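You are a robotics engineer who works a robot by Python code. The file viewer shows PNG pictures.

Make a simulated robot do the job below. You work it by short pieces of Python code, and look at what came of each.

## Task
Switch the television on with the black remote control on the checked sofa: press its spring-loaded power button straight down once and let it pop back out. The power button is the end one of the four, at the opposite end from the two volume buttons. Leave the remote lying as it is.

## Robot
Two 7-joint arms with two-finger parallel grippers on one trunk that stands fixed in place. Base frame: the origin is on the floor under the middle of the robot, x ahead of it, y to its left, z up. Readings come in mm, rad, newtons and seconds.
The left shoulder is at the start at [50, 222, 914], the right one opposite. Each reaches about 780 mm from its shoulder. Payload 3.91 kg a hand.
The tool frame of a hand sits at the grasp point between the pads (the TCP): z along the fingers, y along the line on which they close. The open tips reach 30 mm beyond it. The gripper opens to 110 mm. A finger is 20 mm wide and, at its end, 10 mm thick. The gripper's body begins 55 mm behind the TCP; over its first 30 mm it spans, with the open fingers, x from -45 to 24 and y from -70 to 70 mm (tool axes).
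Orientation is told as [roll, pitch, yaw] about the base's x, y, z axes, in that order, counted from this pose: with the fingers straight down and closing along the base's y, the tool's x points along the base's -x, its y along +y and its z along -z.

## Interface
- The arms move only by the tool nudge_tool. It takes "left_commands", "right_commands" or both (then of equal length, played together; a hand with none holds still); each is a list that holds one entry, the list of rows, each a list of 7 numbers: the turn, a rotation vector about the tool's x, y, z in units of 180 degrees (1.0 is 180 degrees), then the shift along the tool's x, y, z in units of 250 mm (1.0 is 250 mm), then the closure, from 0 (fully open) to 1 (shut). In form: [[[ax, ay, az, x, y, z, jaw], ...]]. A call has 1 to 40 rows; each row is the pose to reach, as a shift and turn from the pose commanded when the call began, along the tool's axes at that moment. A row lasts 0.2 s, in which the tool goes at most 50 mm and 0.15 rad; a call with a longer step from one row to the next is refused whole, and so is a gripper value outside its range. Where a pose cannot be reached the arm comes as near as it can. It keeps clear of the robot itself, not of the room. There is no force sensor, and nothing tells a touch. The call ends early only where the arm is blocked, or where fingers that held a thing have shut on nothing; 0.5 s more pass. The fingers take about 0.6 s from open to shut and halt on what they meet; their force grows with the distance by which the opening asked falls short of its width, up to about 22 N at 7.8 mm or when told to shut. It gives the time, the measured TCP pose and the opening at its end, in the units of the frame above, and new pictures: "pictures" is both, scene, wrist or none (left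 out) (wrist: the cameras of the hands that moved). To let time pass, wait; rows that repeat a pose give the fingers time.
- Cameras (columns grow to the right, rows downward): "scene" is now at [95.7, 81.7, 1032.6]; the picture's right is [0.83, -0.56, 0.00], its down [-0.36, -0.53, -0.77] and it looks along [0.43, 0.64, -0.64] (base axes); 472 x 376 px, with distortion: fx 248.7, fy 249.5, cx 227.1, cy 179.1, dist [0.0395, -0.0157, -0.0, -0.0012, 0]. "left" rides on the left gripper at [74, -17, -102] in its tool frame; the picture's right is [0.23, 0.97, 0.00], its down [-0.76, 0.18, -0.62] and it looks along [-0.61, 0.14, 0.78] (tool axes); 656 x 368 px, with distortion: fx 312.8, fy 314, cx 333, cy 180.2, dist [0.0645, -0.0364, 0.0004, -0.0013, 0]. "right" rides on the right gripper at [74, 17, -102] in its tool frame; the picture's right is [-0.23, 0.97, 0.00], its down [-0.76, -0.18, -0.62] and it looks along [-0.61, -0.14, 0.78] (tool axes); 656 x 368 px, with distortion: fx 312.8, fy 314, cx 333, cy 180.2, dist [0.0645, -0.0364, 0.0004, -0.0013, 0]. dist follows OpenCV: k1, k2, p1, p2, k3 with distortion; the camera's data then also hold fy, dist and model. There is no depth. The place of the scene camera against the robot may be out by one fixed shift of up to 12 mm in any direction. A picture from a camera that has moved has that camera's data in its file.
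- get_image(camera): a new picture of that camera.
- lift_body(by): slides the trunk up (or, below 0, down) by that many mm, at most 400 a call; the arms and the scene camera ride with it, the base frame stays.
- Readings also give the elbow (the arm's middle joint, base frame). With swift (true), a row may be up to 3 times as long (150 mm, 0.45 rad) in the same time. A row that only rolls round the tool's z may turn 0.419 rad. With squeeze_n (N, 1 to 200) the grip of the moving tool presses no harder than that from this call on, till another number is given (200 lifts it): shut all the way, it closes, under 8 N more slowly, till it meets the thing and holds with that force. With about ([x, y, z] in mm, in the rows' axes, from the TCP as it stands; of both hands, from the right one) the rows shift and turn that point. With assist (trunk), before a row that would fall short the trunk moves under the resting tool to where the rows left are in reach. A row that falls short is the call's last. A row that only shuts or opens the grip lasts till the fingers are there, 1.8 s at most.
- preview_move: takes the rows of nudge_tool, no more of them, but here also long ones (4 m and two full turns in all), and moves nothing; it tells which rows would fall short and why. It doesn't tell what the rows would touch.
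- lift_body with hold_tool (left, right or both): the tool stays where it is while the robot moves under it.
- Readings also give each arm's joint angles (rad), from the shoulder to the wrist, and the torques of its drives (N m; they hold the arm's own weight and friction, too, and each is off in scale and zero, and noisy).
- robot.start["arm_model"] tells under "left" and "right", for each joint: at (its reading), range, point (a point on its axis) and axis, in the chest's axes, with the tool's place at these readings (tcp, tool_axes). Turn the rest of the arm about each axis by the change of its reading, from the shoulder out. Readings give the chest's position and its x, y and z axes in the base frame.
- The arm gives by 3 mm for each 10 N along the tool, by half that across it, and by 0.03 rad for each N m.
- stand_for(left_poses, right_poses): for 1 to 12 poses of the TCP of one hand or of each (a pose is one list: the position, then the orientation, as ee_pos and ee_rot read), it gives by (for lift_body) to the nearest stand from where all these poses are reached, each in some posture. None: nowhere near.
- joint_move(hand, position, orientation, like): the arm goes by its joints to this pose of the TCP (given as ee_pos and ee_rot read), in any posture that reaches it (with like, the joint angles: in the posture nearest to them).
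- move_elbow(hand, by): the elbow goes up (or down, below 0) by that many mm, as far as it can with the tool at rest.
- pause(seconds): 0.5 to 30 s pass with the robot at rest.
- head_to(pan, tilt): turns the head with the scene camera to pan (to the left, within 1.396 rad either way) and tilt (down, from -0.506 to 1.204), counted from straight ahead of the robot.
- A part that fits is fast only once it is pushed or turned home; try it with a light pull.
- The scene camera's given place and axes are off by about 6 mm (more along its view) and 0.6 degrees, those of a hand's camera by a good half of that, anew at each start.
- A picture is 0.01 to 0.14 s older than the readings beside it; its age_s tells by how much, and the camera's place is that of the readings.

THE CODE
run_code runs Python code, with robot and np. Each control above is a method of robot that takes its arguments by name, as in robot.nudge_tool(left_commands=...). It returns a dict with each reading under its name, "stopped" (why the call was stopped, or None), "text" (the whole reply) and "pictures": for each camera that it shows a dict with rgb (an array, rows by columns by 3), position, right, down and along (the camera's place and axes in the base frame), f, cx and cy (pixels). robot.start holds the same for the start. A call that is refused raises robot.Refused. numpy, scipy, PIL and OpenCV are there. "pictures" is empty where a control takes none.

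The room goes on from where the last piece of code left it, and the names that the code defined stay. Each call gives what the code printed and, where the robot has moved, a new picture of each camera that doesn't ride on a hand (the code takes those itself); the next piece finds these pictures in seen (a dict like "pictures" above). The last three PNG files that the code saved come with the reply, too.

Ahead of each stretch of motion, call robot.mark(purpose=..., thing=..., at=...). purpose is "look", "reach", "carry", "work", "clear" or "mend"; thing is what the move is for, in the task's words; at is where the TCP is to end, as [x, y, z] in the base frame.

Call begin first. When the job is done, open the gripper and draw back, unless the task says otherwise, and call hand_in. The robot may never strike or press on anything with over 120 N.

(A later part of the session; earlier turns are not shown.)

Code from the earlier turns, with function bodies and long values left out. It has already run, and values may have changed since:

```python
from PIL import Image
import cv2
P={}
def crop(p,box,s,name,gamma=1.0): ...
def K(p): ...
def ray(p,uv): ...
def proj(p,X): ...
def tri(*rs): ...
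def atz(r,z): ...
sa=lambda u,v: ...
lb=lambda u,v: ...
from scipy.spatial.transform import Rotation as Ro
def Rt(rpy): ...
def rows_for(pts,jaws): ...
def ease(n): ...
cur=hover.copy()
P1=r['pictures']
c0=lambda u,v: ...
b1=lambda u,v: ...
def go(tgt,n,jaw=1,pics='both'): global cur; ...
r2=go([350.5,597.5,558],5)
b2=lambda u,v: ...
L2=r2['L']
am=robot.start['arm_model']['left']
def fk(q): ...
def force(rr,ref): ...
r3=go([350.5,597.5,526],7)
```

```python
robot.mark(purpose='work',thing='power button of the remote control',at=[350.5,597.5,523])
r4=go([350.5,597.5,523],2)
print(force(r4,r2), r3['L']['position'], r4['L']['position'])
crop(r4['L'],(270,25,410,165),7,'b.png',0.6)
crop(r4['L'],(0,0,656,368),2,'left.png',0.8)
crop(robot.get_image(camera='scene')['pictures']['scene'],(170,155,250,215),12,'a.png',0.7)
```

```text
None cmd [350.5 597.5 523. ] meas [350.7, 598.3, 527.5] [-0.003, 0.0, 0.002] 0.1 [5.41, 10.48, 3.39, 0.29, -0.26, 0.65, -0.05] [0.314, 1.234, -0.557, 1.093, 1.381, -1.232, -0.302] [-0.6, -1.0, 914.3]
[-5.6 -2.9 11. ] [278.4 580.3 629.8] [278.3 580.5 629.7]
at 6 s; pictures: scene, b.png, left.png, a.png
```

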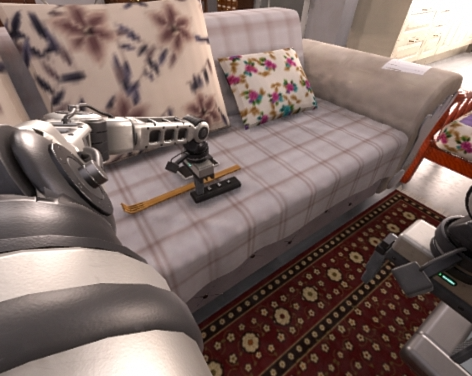

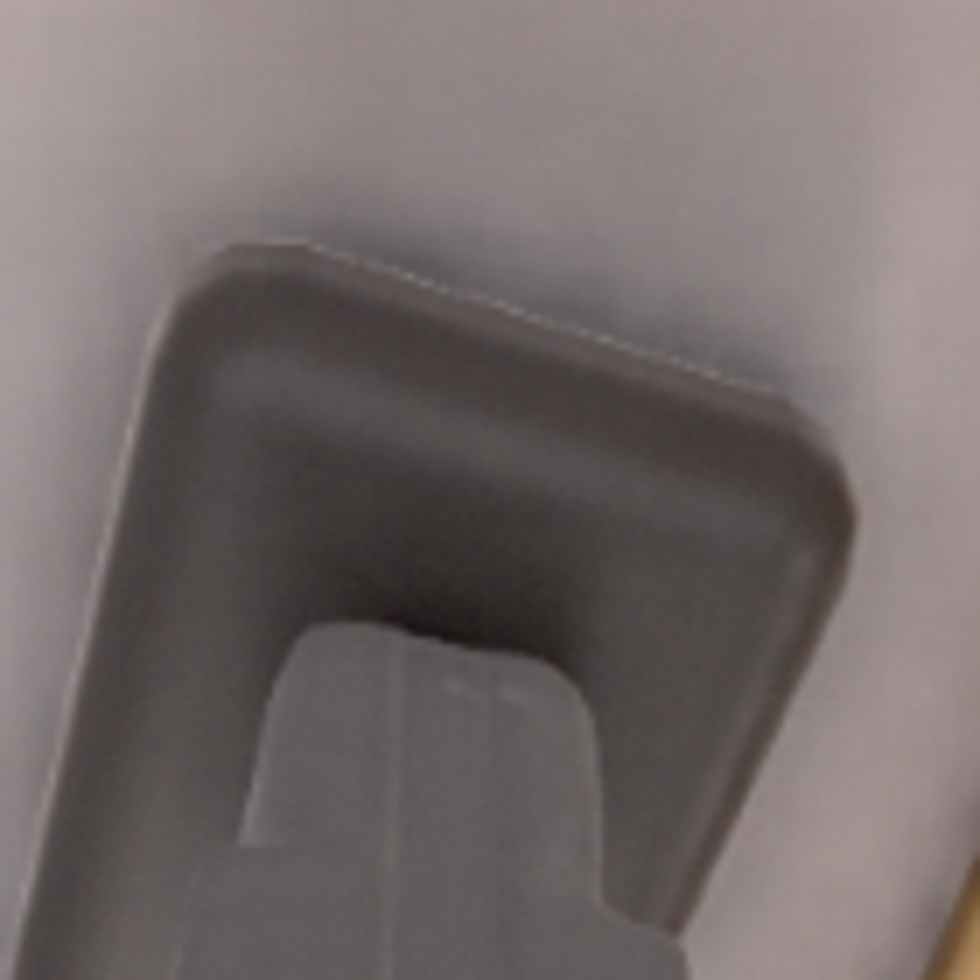

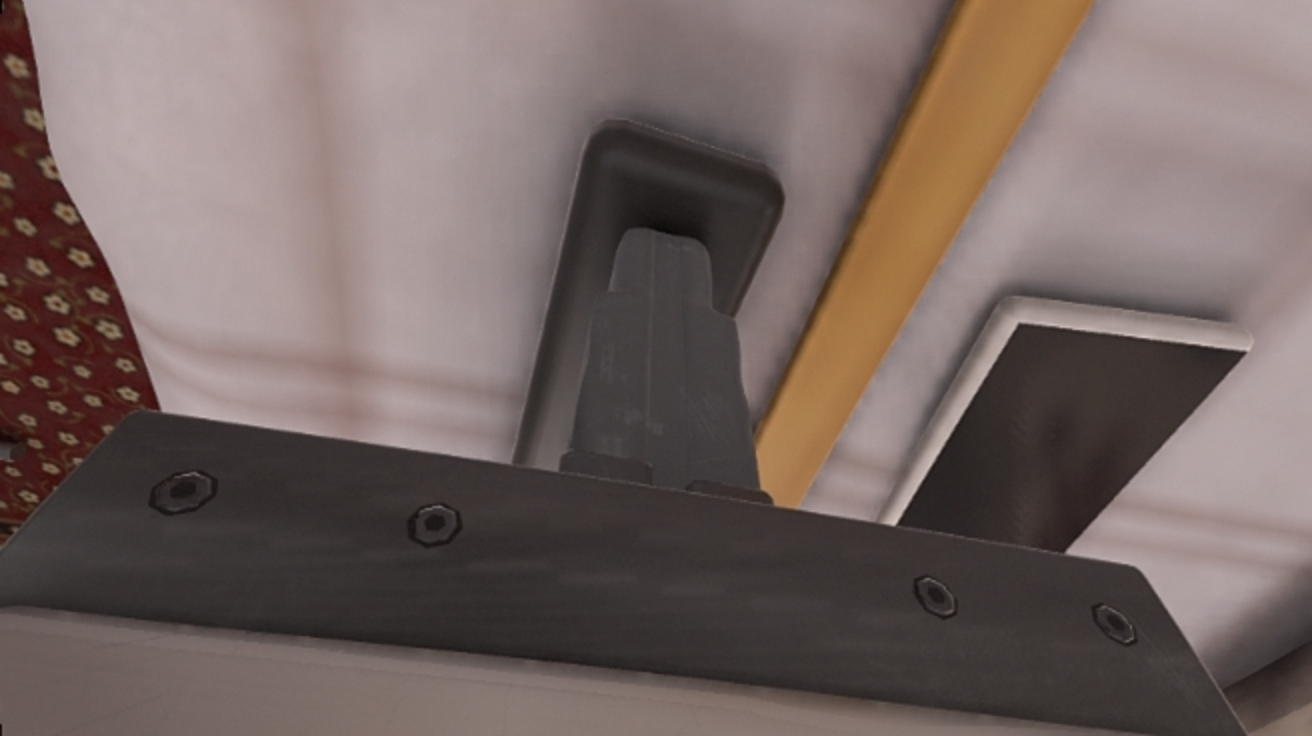

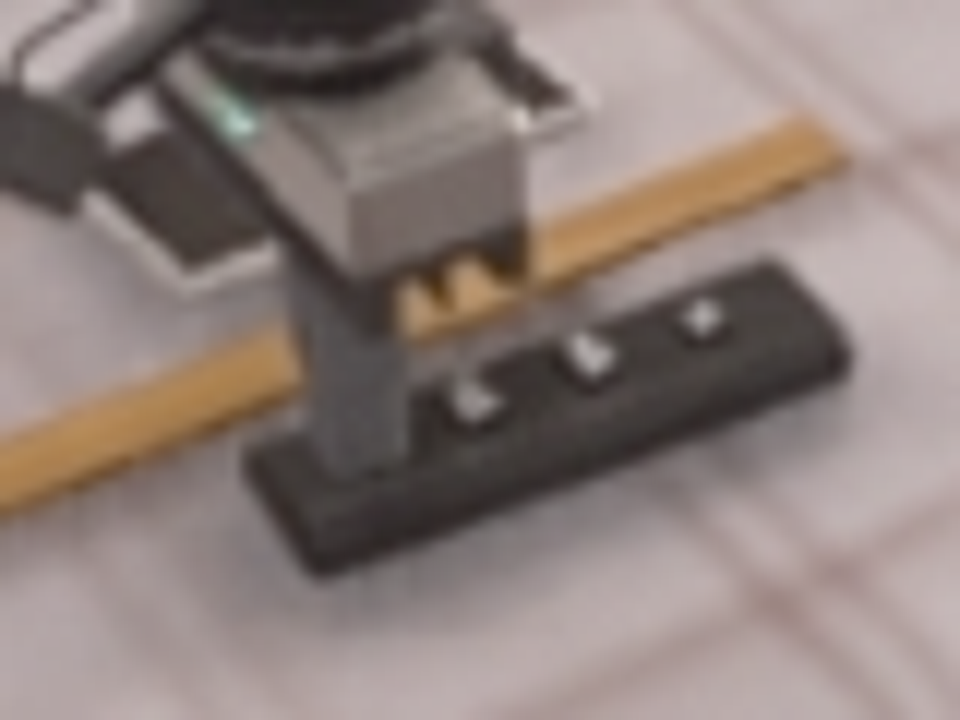

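```python
crop(P['left'],(150,70,230,150),11,'a.png',0.6)
crop(P['left'],(415,125,495,205),11,'b.png',0.6)
crop(r4['L'],(290,95,370,175),11,'c.png',0.6)
```

```text
at 6 s; pictures: a.png, b.png, c.png
```

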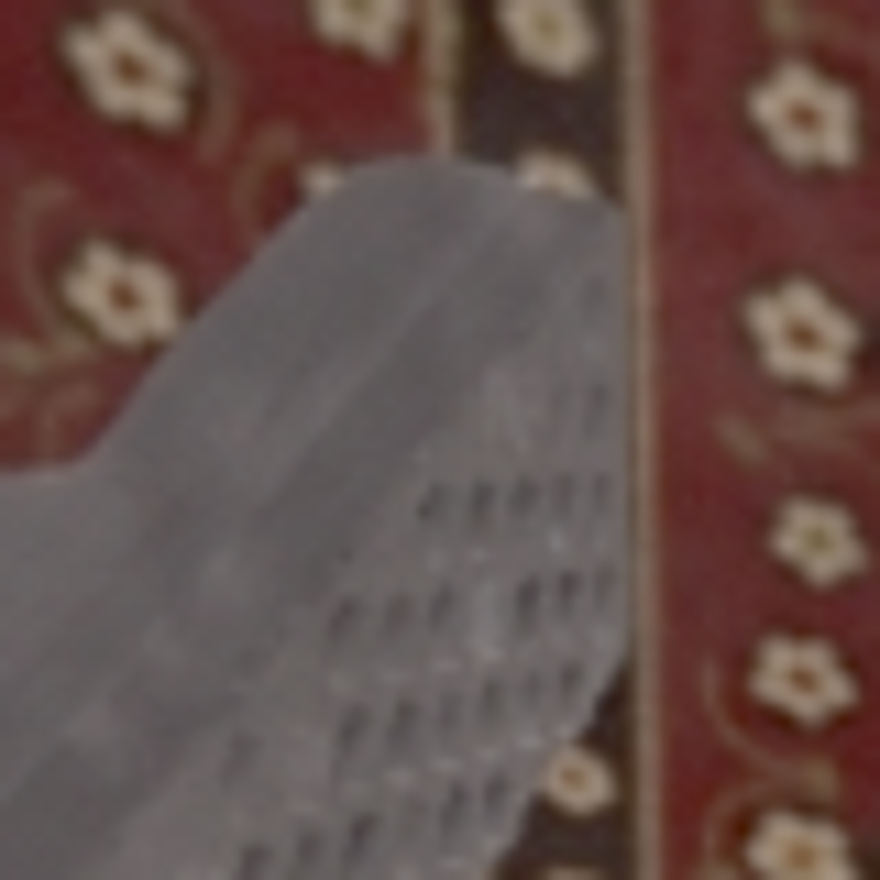

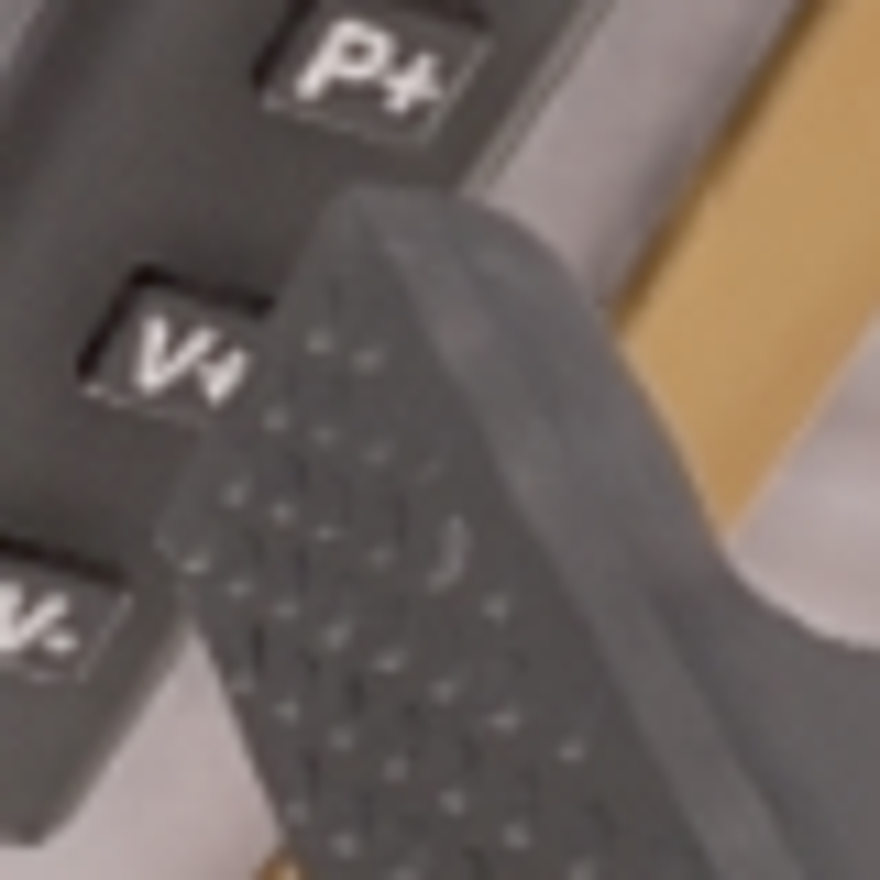

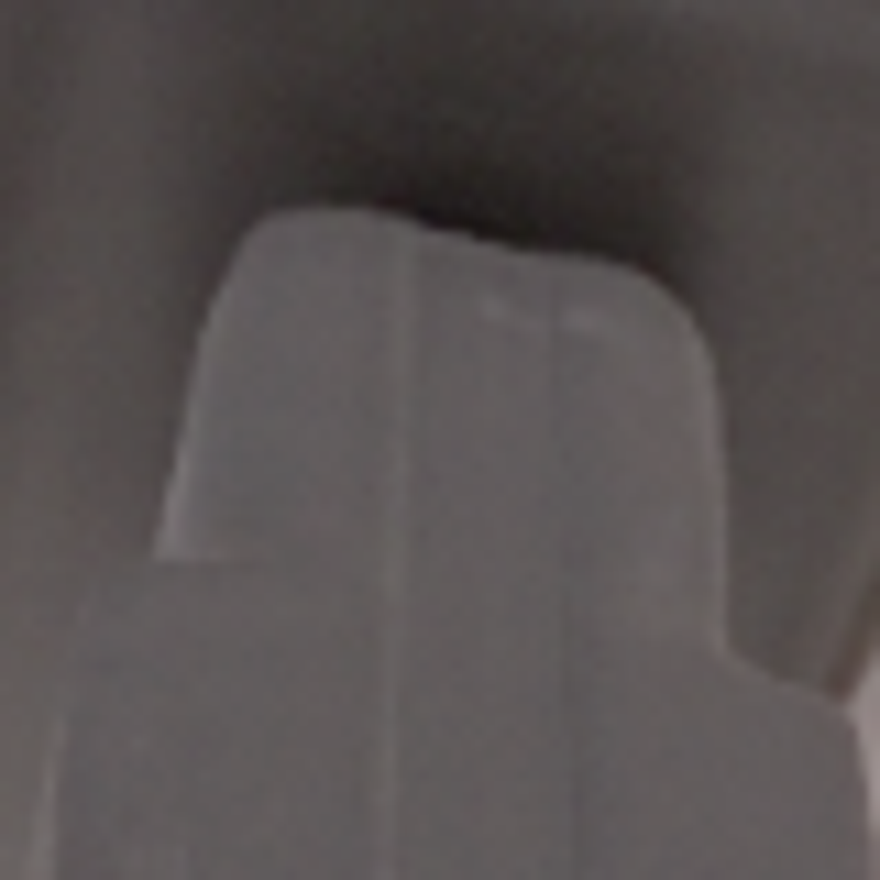

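```python
p0=P['left']; Rs=Rt(robot.start['left_ee_rot'])
for a,b in [((622,210),(352,187)),((630,640),(155,535))]:
    oa,da=ray(p0,(150+a[0]/11-.5,70+a[1]/11-.5)); ob,db=ray(p0,(415+b[0]/11-.5,125+b[1]/11-.5))
    X,e=tri((oa+Rs@[0,55,0],da),(ob-Rs@[0,55,0],db))
    rel=X-p0['position']; print('tip corner rel cam',rel.round(1),e,'now at',(r4['L']['position']+rel).round(1))
# button height: top near edge against its foot in L2
top=atz(ray(L2,b2(395,506)),502.5); o,d=ray(L2,b2(395,470)); foot=o+d*(top[0]-o[0])/d[0]
print(top,foot)
L4=r4['L']
for n,a,b,c,dd in [('ph1',(1103,234),(931,213),(976,267),(1018,323)),('ph2',(1222,250),(1086,236),(1178,294),(1247,351))]:
    h=lambda q:(q[0]/2-.5,q[1]/2-.5)
    print(n,tri(ray(L2,h(c)),ray(L4,h(dd))),tri(ray(P1['left'],h(b)),ray(L4,h(dd))),tri(ray(p0,h(a)),ray(L4,h(dd))))
```

```text
tip corner rel cam [  64.    15.2 -128.1] [0.3, 0.3] now at [342.3 595.7 501.6]
tip corner rel cam [  83.4   14.9 -128.5] [0.5, 0.5] now at [361.7 595.4 501.2]
[344.38025365 597.40455158 502.5       ] [344.38025365 597.4399931  495.78896569]
ph1 (array([353.68092664, 697.29322622, 486.36084248]), [0.6, 0.6]) (array([355.5288303 , 700.66052734, 482.37718297]), [0.8, 0.8]) (array([348.11250487, 688.07428921, 498.39299861]), [0.7, 0.7])
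ph2 (array([349.29686776, 767.53797291, 483.71512396]), [0.4, 0.4]) (array([350.58624521, 770.25882906, 481.5207246 ]), [0.1, 0.1]) (array([346.51736932, 762.31226696, 488.8194785 ]), [1.3, 1.3])
at 6 s; pictures: none, as the robot has not moved
```

```python
from scipy.ndimage import map_coordinates
from scipy.optimize import least_squares
V=[p0,P1['left'],L2,L4]
G=[v['rgb'].astype(float).mean(2) for v in V]
def und(p,uv): return cv2.undistortPoints(np.array(uv,float).reshape(-1,1,2),K(p),np.array(p['dist'])).reshape(-1,2)
def edge(i,a,b,inside):
    a=np.array(h(a));b=np.array(h(b));t=(b-a)/np.linalg.norm(b-a);n=np.array([-t[1],t[0]])
    if n@(np.array(h(inside))-a)>0:n=-n
    out=[];ss=np.arange(-4,3.01,.1)
    for k in np.linspace(.08,.92,40):
        c=a+(b-a)*k; q=c+ss[:,None]*n; v=map_coordinates(G[i],[q[:,1],q[:,0]],order=1)
        lo=v[:10].mean();hi=v.max();j=np.argmax(v>(lo+hi)/2); out.append(c+ss[j]*n)
    u=und(V[i],out);m=u.mean(0);d=np.linalg.svd(u-m)[2][1];return np.array([*d,-d@m])
cs=[[(1103,234),(1222,250),(1074,435),(1012,376)],[(931,213),(1086,236),(942,462),(826,450)],[(976,267),(1178,294),(992,535),(852,512)],[(1018,323),(1247,351),(1068,548),(900,522)]]
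obs={}
for i,c in enumerate(cs):
    ins=np.mean(c,0); t=edge(i,c[0],c[1],ins); rr_=edge(i,c[1],c[2],ins); l=edge(i,c[0],c[3],ins)
    for n,x in (('ph1',np.cross(t,l)),('ph2',np.cross(t,rr_))): obs.setdefault(n,{})[i]=x[:2]/x[2]
obs['ph3']={0:und(p0,h((1074,435)))[0],1:und(p0,h((942,462)))[0]}
for n,*q in [('O',c0(522,437),b1(489,488),b2(404,590)),('Itop',c0(405,325),b1(411,428),b2(315,524)),('cBL',c0(245,488),b1(357,516),b2(251,619)),('cTR',c0(697,345),b1(567,440),b2(498,535))]:
    obs[n]={i:und(p0,q[i])[0] for i in range(3)}
# carpet points by template match on floor-plane warps
def warp(i,z,xs,ys):
    X,Y=np.meshgrid(xs,ys,indexing='ij');W=np.stack([X,Y,np.full_like(X,z)],-1).reshape(-1,3);p=V[i]
    x=(W-p['position'])@np.array([p['right'],p['down'],p['along']]).T
    uv=cv2.projectPoints(x,np.zeros(3),np.zeros(3),K(p),np.array(p['dist']))[0].reshape(*X.shape,2).astype(np.float32)
    return cv2.remap(p['rgb'],uv[...,0],uv[...,1],cv2.INTER_CUBIC)
xs=np.arange(300,1100,2.);ys=np.arange(-300,450,2.)
Ws=[warp(i,5,xs,ys) for i in range(4)]
Image.fromarray(np.hstack(Ws)).save('a.png')
for n,o in obs.items():
    rs=[]
    for i,u in o.items():
        p=V[i];d=p['right']*u[0]+p['down']*u[1]+p['along'];rs.append((p['position'],d/np.linalg.norm(d)))
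    print(n,tri(*rs))
```

```text
ph1 (array([352.38873876, 696.45064488, 488.50057653]), [1.2, 1.0, 0.2, 1.0])
ph2 (array([347.82995748, 765.6723513 , 486.24940406]), [1.5, 0.8, 0.3, 1.0])
ph3 (array([484.71928584, 773.02852851, 489.64615381]), [0.6, 0.6])
O (array([350.01676073, 599.75079164, 504.12978965]), [0.8, 0.8, 0.3])
Itop (array([346.33601741, 591.70942369, 503.86811473]), [1.0, 0.8, 0.2])
cBL (array([355.77820636, 588.72545655, 502.88103362]), [0.8, 0.8, 0.2])
cTR (array([344.12760357, 605.596986  , 503.93171527]), [0.9, 0.9, 0.2])
at 6 s; pictures: a.png
```

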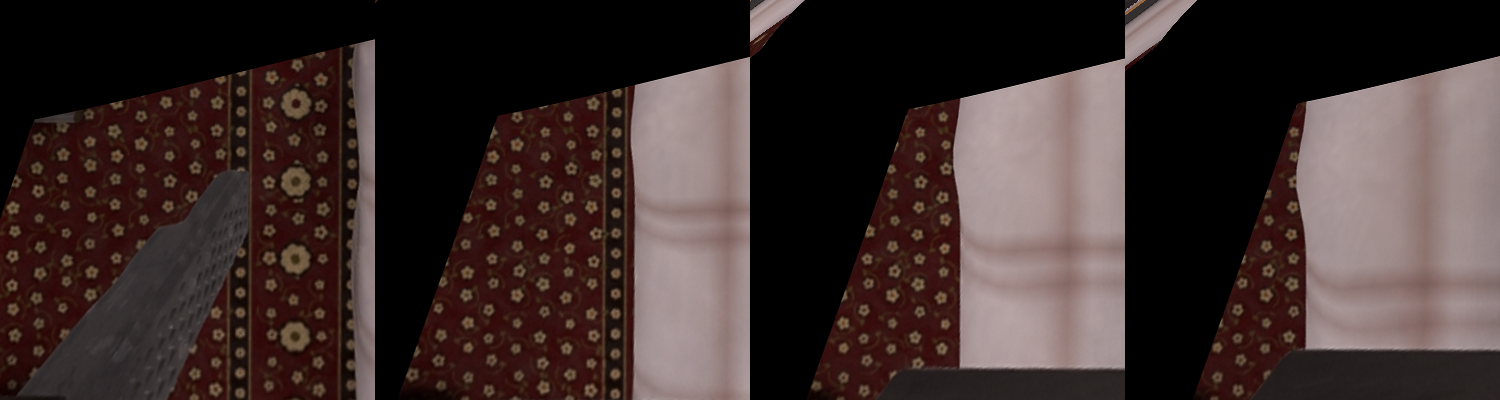

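```python
Wg=[w[...,1].copy() for w in Ws]
m=np.zeros_like(Wg[1]);m[100:385,60:250]=255;m[cv2.erode((Ws[1].sum(2)>0).astype(np.uint8),np.ones((21,21)))==0]=0
fp=cv2.goodFeaturesToTrack(Wg[1],80,.1,14,mask=m).reshape(-1,2).astype(int)
obs={k:v for k,v in obs.items() if not k.startswith('k')}
cnt=[0]*4
for j,(u,v) in enumerate(fp):
    tp=Wg[1][v-9:v+10,u-9:u+10];o={}
    for i in range(4):
        S=Wg[i][v-15:v+16,u-15:u+16]
        if S.shape!=(31,31):continue
        c=cv2.matchTemplate(S,tp,cv2.TM_CCOEFF_NORMED);a,b=np.unravel_index(c.argmax(),c.shape)
        if c.max()<.9 or not(0<a<12 and 0<b<12):continue
        da=.5*(c[a-1,b]-c[a+1,b])/(c[a-1,b]-2*c[a,b]+c[a+1,b]);db=.5*(c[a,b-1]-c[a,b+1])/(c[a,b-1]-2*c[a,b]+c[a,b+1])
        W=np.array([xs[0]+2*(v+a-6+da),ys[0]+2*(u+b-6+db),5]);p=V[i];x=np.array([p['right'],p['down'],p['along']])@(W-p['position']);o[i]=x[:2]/x[2]
    if len(o)>2:
        obs['k%d'%j]=o
        for i in o:cnt[i]+=1
print(cnt)
names=list(obs);X0=[]
for n in names:
    rs=[]
    for i,u in obs[n].items():
        p=V[i];d=p['right']*u[0]+p['down']*u[1]+p['along'];rs.append((p['position'],d/np.linalg.norm(d)))
    X0.append(tri(*rs)[0])
def res(z):
    dp=z[:12].reshape(4,3);dr=z[12:24].reshape(4,3);mr=z[24:27];X=z[27:].reshape(-1,3)
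    Rr=[np.array([p['right'],p['down'],p['along']])@Ro.from_rotvec(dr[i]+mr).as_matrix() for i,p in enumerate(V)]
    out=[dp.ravel()/.8,dr.ravel()/.002,mr/.005]
    for n,x in zip(names,X):
        for i,u in obs[n].items():
            y=Rr[i]@(x-V[i]['position']-dp[i]);out.append((y[:2]/y[2]-u)*313/.25)
        if n.startswith('k'):out.append([(x[2]-5)/40])
    return np.concatenate(out)
so=least_squares(res,np.r_[np.zeros(27),np.ravel(X0)],x_scale='jac');z=so.x
print(so.cost,len(so.fun),z[:12].reshape(4,3).round(1),z[12:27].reshape(5,3).round(4))
X=z[27:].reshape(-1,3);Cv=np.linalg.inv(so.jac.T@so.jac)
for k,n in enumerate(names[:9]):
    g=np.zeros(len(z));g[27+3*k+2]=1;g[11]=-1
    print(n,X[k].round(1),'rel cam now',(Ro.from_rotvec(z[21:24]+z[24:27]).as_matrix()@(X[k]-L4['position']-z[9:12])).round(1),np.sqrt(g@Cv@g).round(1))
```

```text
[8, 24, 24, 17]
4.720882372833306 241 [[ 0.6 -0.1 -0.1]
 [-0.4 -0.2 -0.1]
 [ 0.2  0.   0.2]
 [-0.3  0.3 -0.1]] [[ 0.0001  0.0007  0.0005]
 [ 0.0011 -0.0005 -0.0007]
 [ 0.0002 -0.0004  0.0012]
 [-0.001   0.0005 -0.0005]
 [ 0.0023  0.0024  0.0031]]
ph1 [354.2 697.  486.4] rel cam now [  75.5  116.6 -143.3] 1.7
ph2 [348.9 764.3 486.4] rel cam now [  70.   183.9 -143.2] 1.8
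ph3 [490.7 776.5 484.3] rel cam now [ 211.9  196.4 -145.8] 2.3
O [351.5 599.1 502.6] rel cam now [  73.2   18.7 -127.2] 1.2
Itop [347.8 591.1 502.4] rel cam now [  69.5   10.6 -127.4] 1.2
cBL [357.3 587.9 501.5] rel cam now [  78.9    7.5 -128.4] 1.2
cTR [345.7 605.1 502.3] rel cam now [  67.3   24.6 -127.5] 1.2
k1 [666.6  32.6   2.3] rel cam now [ 388.2 -546.3 -629.1] 6.2
k4 [760.5  37.4   9.2] rel cam now [ 482.1 -541.3 -622.6] 8.4
at 6 s; pictures: none, as the robot has not moved
```

```python
crop(P['right'],(175,130,255,210),11,'a.png',0.6)
crop(P['right'],(430,75,510,155),11,'b.png',0.6)
# button height from the side view at the start
for t_,f_ in [((245,488),(225,440)),((385,250),(355,212))]:
    top=atz(ray(p0,c0(*t_)),502.5); print(top,tri(ray(p0,c0(*f_)),(top,np.array([0,0,1.]))))
a=np.mean([r3['L']['rgb'].astype(float),L4['rgb'].astype(float)],0)[95:140,300:370]
Image.fromarray(np.clip(a*4,0,255).astype(np.uint8)).resize((980,630),Image.BICUBIC).save('c.png')
```

```text
[355.03607303 588.64010038 502.5       ] (array([354.83164894, 588.78134481, 497.78846088]), [0.2, 0.2])
[342.55038166 589.38022505 502.5       ] (array([342.54672726, 589.38244639, 498.01539778]), [0.0, 0.0])
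at 6 s; pictures: a.png, b.png, c.png
```

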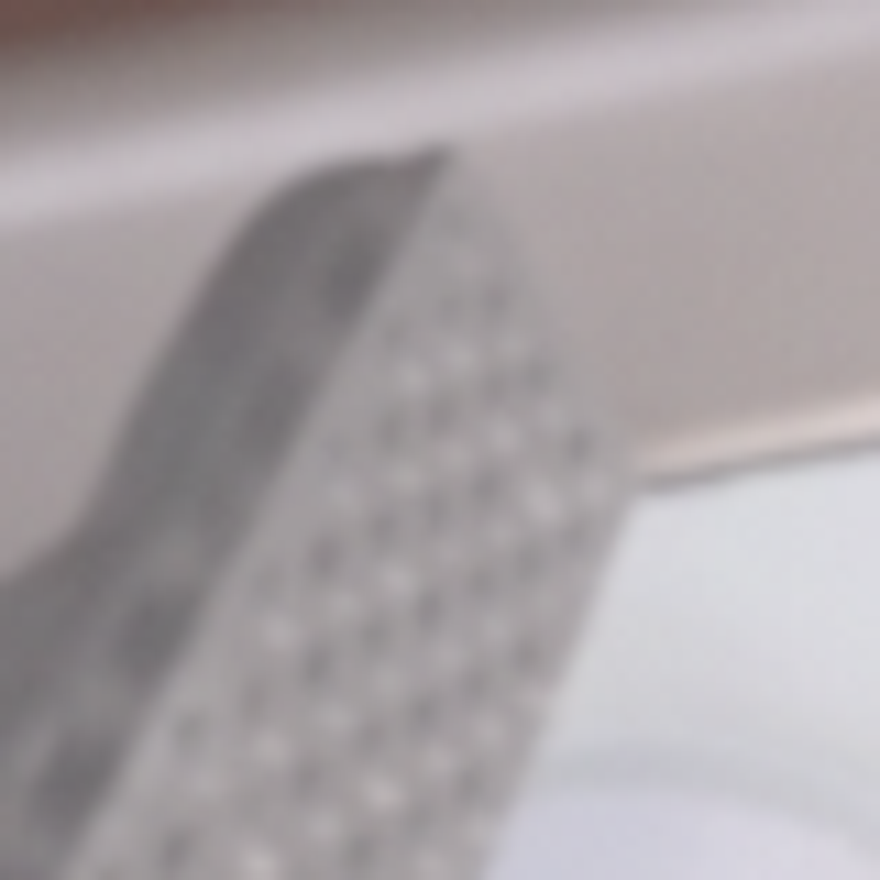

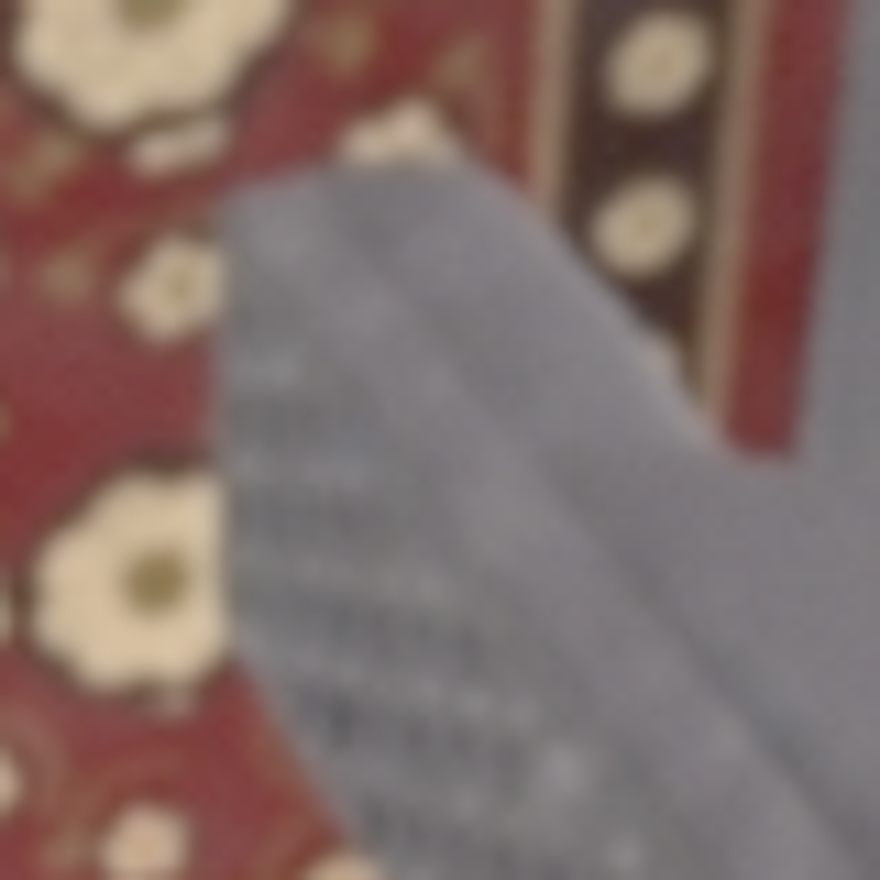

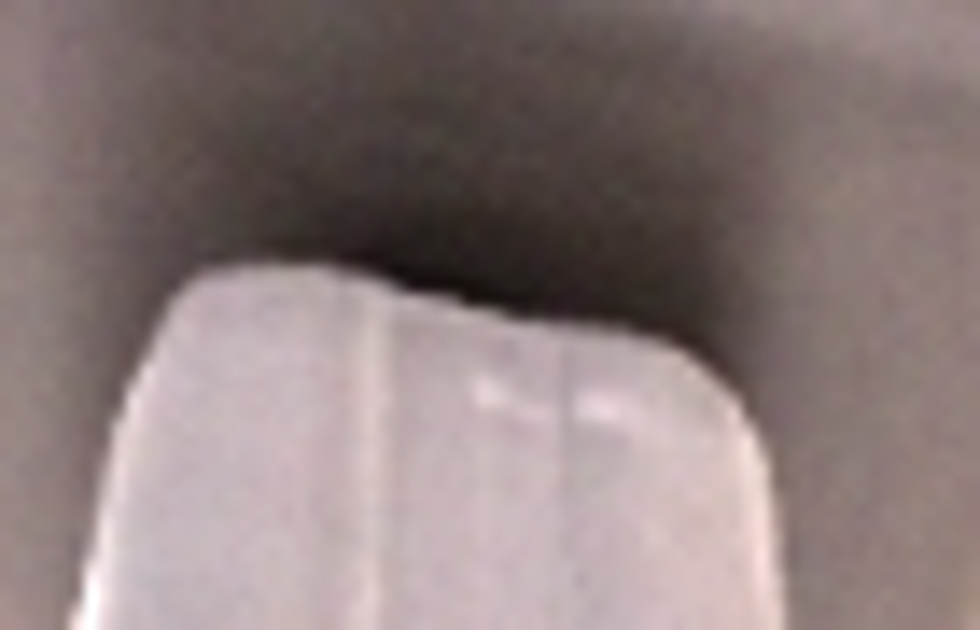

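```python
robot.mark(purpose='clear',thing='power button of the remote control',at=[350.5,597.5,670])
r5=go([350.5,597.5,670],7,jaw=[1,1,1,.7,.35,0,0])
crop(r5['L'],(0,0,656,368),2,'left.png',0.8)
crop(r5['L'],(280,10,400,170),6,'b.png',0.6)
print('expected O centre if popped out',((proj(r5['L'],[350.0,599.8,504.1])+.5-[280,10])*6).round(), 'if 3 mm down',((proj(r5['L'],[350.0,599.8,501.1])+.5-[280,10])*6).round())
crop(robot.get_image(camera='scene')['pictures']['scene'],(170,155,250,215),12,'a.png',0.7)
```

```text
None cmd [350.5 597.5 670. ] meas [349.3, 598.5, 671.4] [0.001, -0.001, 0.002] 109.9 [6.23, 13.22, 5.32, 0.14, -0.12, -0.09, -0.07] [0.321, 1.529, -0.447, 1.346, 1.559, -1.436, -0.209] [1.1, 0.8, 912.9]
expected O centre if popped out [332. 233.] if 3 mm down [332. 226.]
at 7 s; pictures: scene, left.png, b.png, a.png
```

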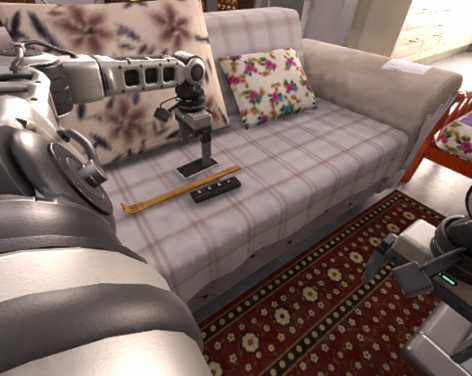

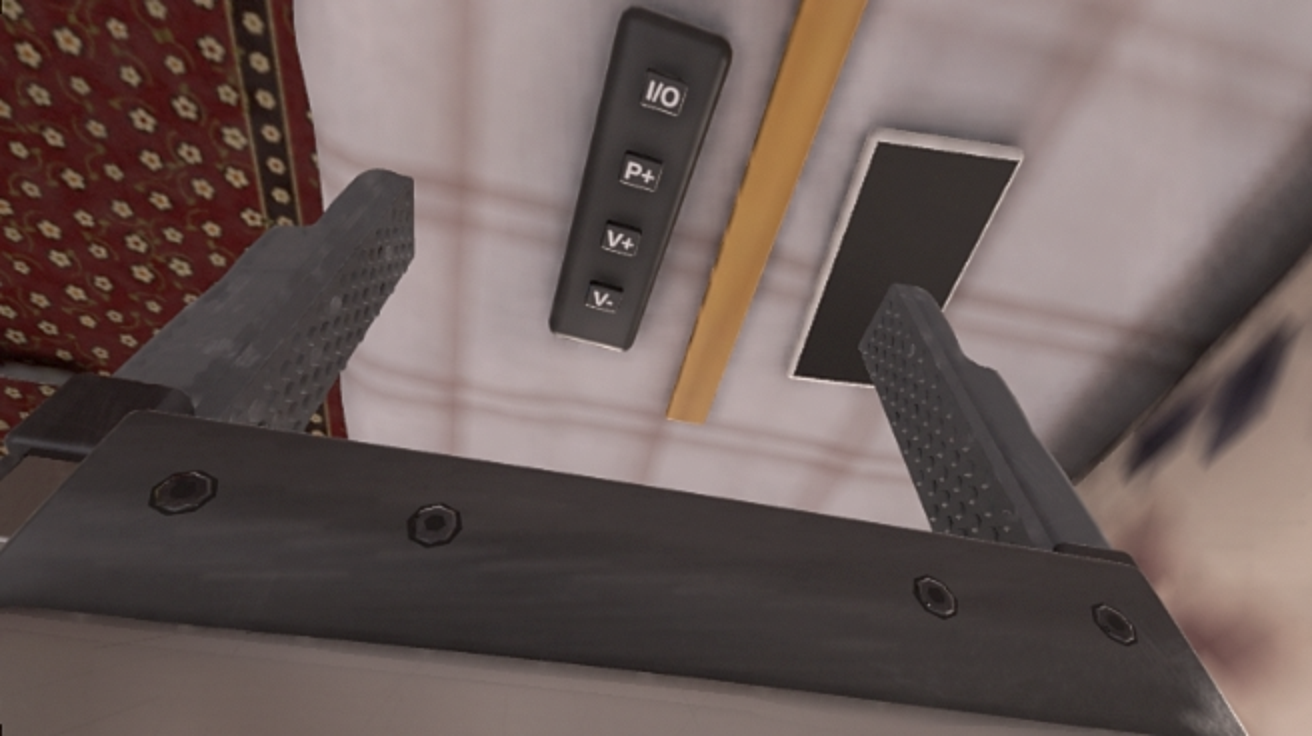

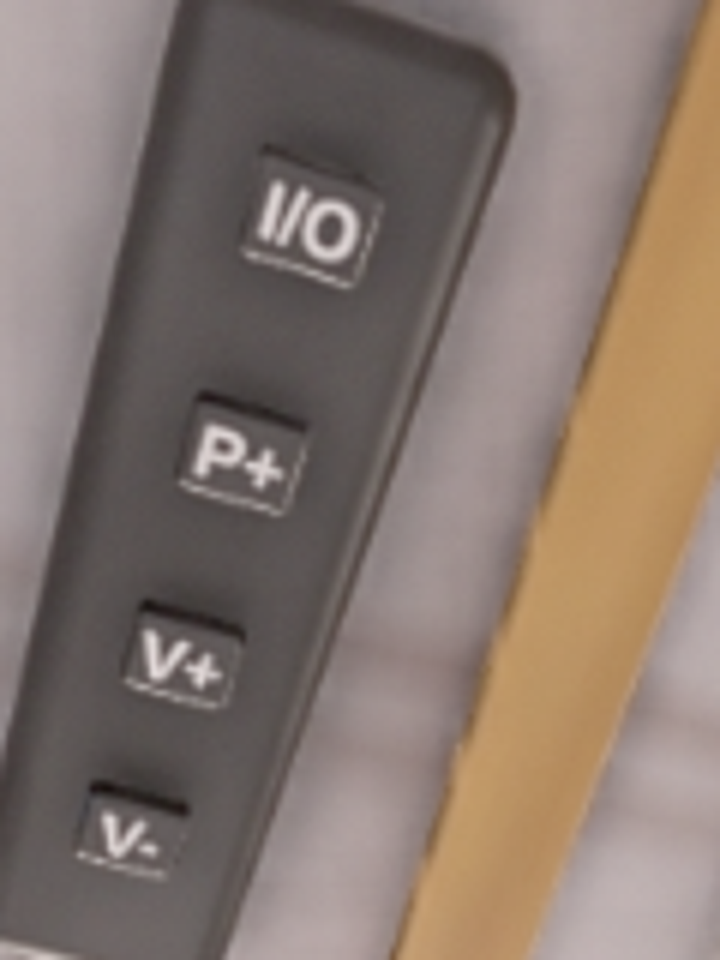

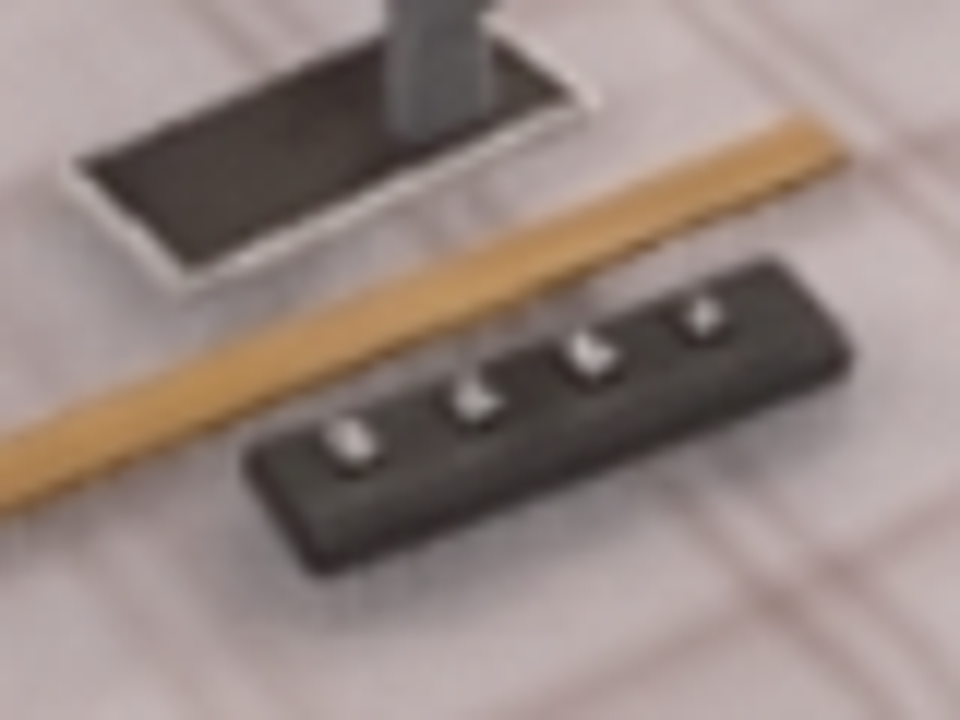

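Request:
hand_in()

```text
Handed in.
```

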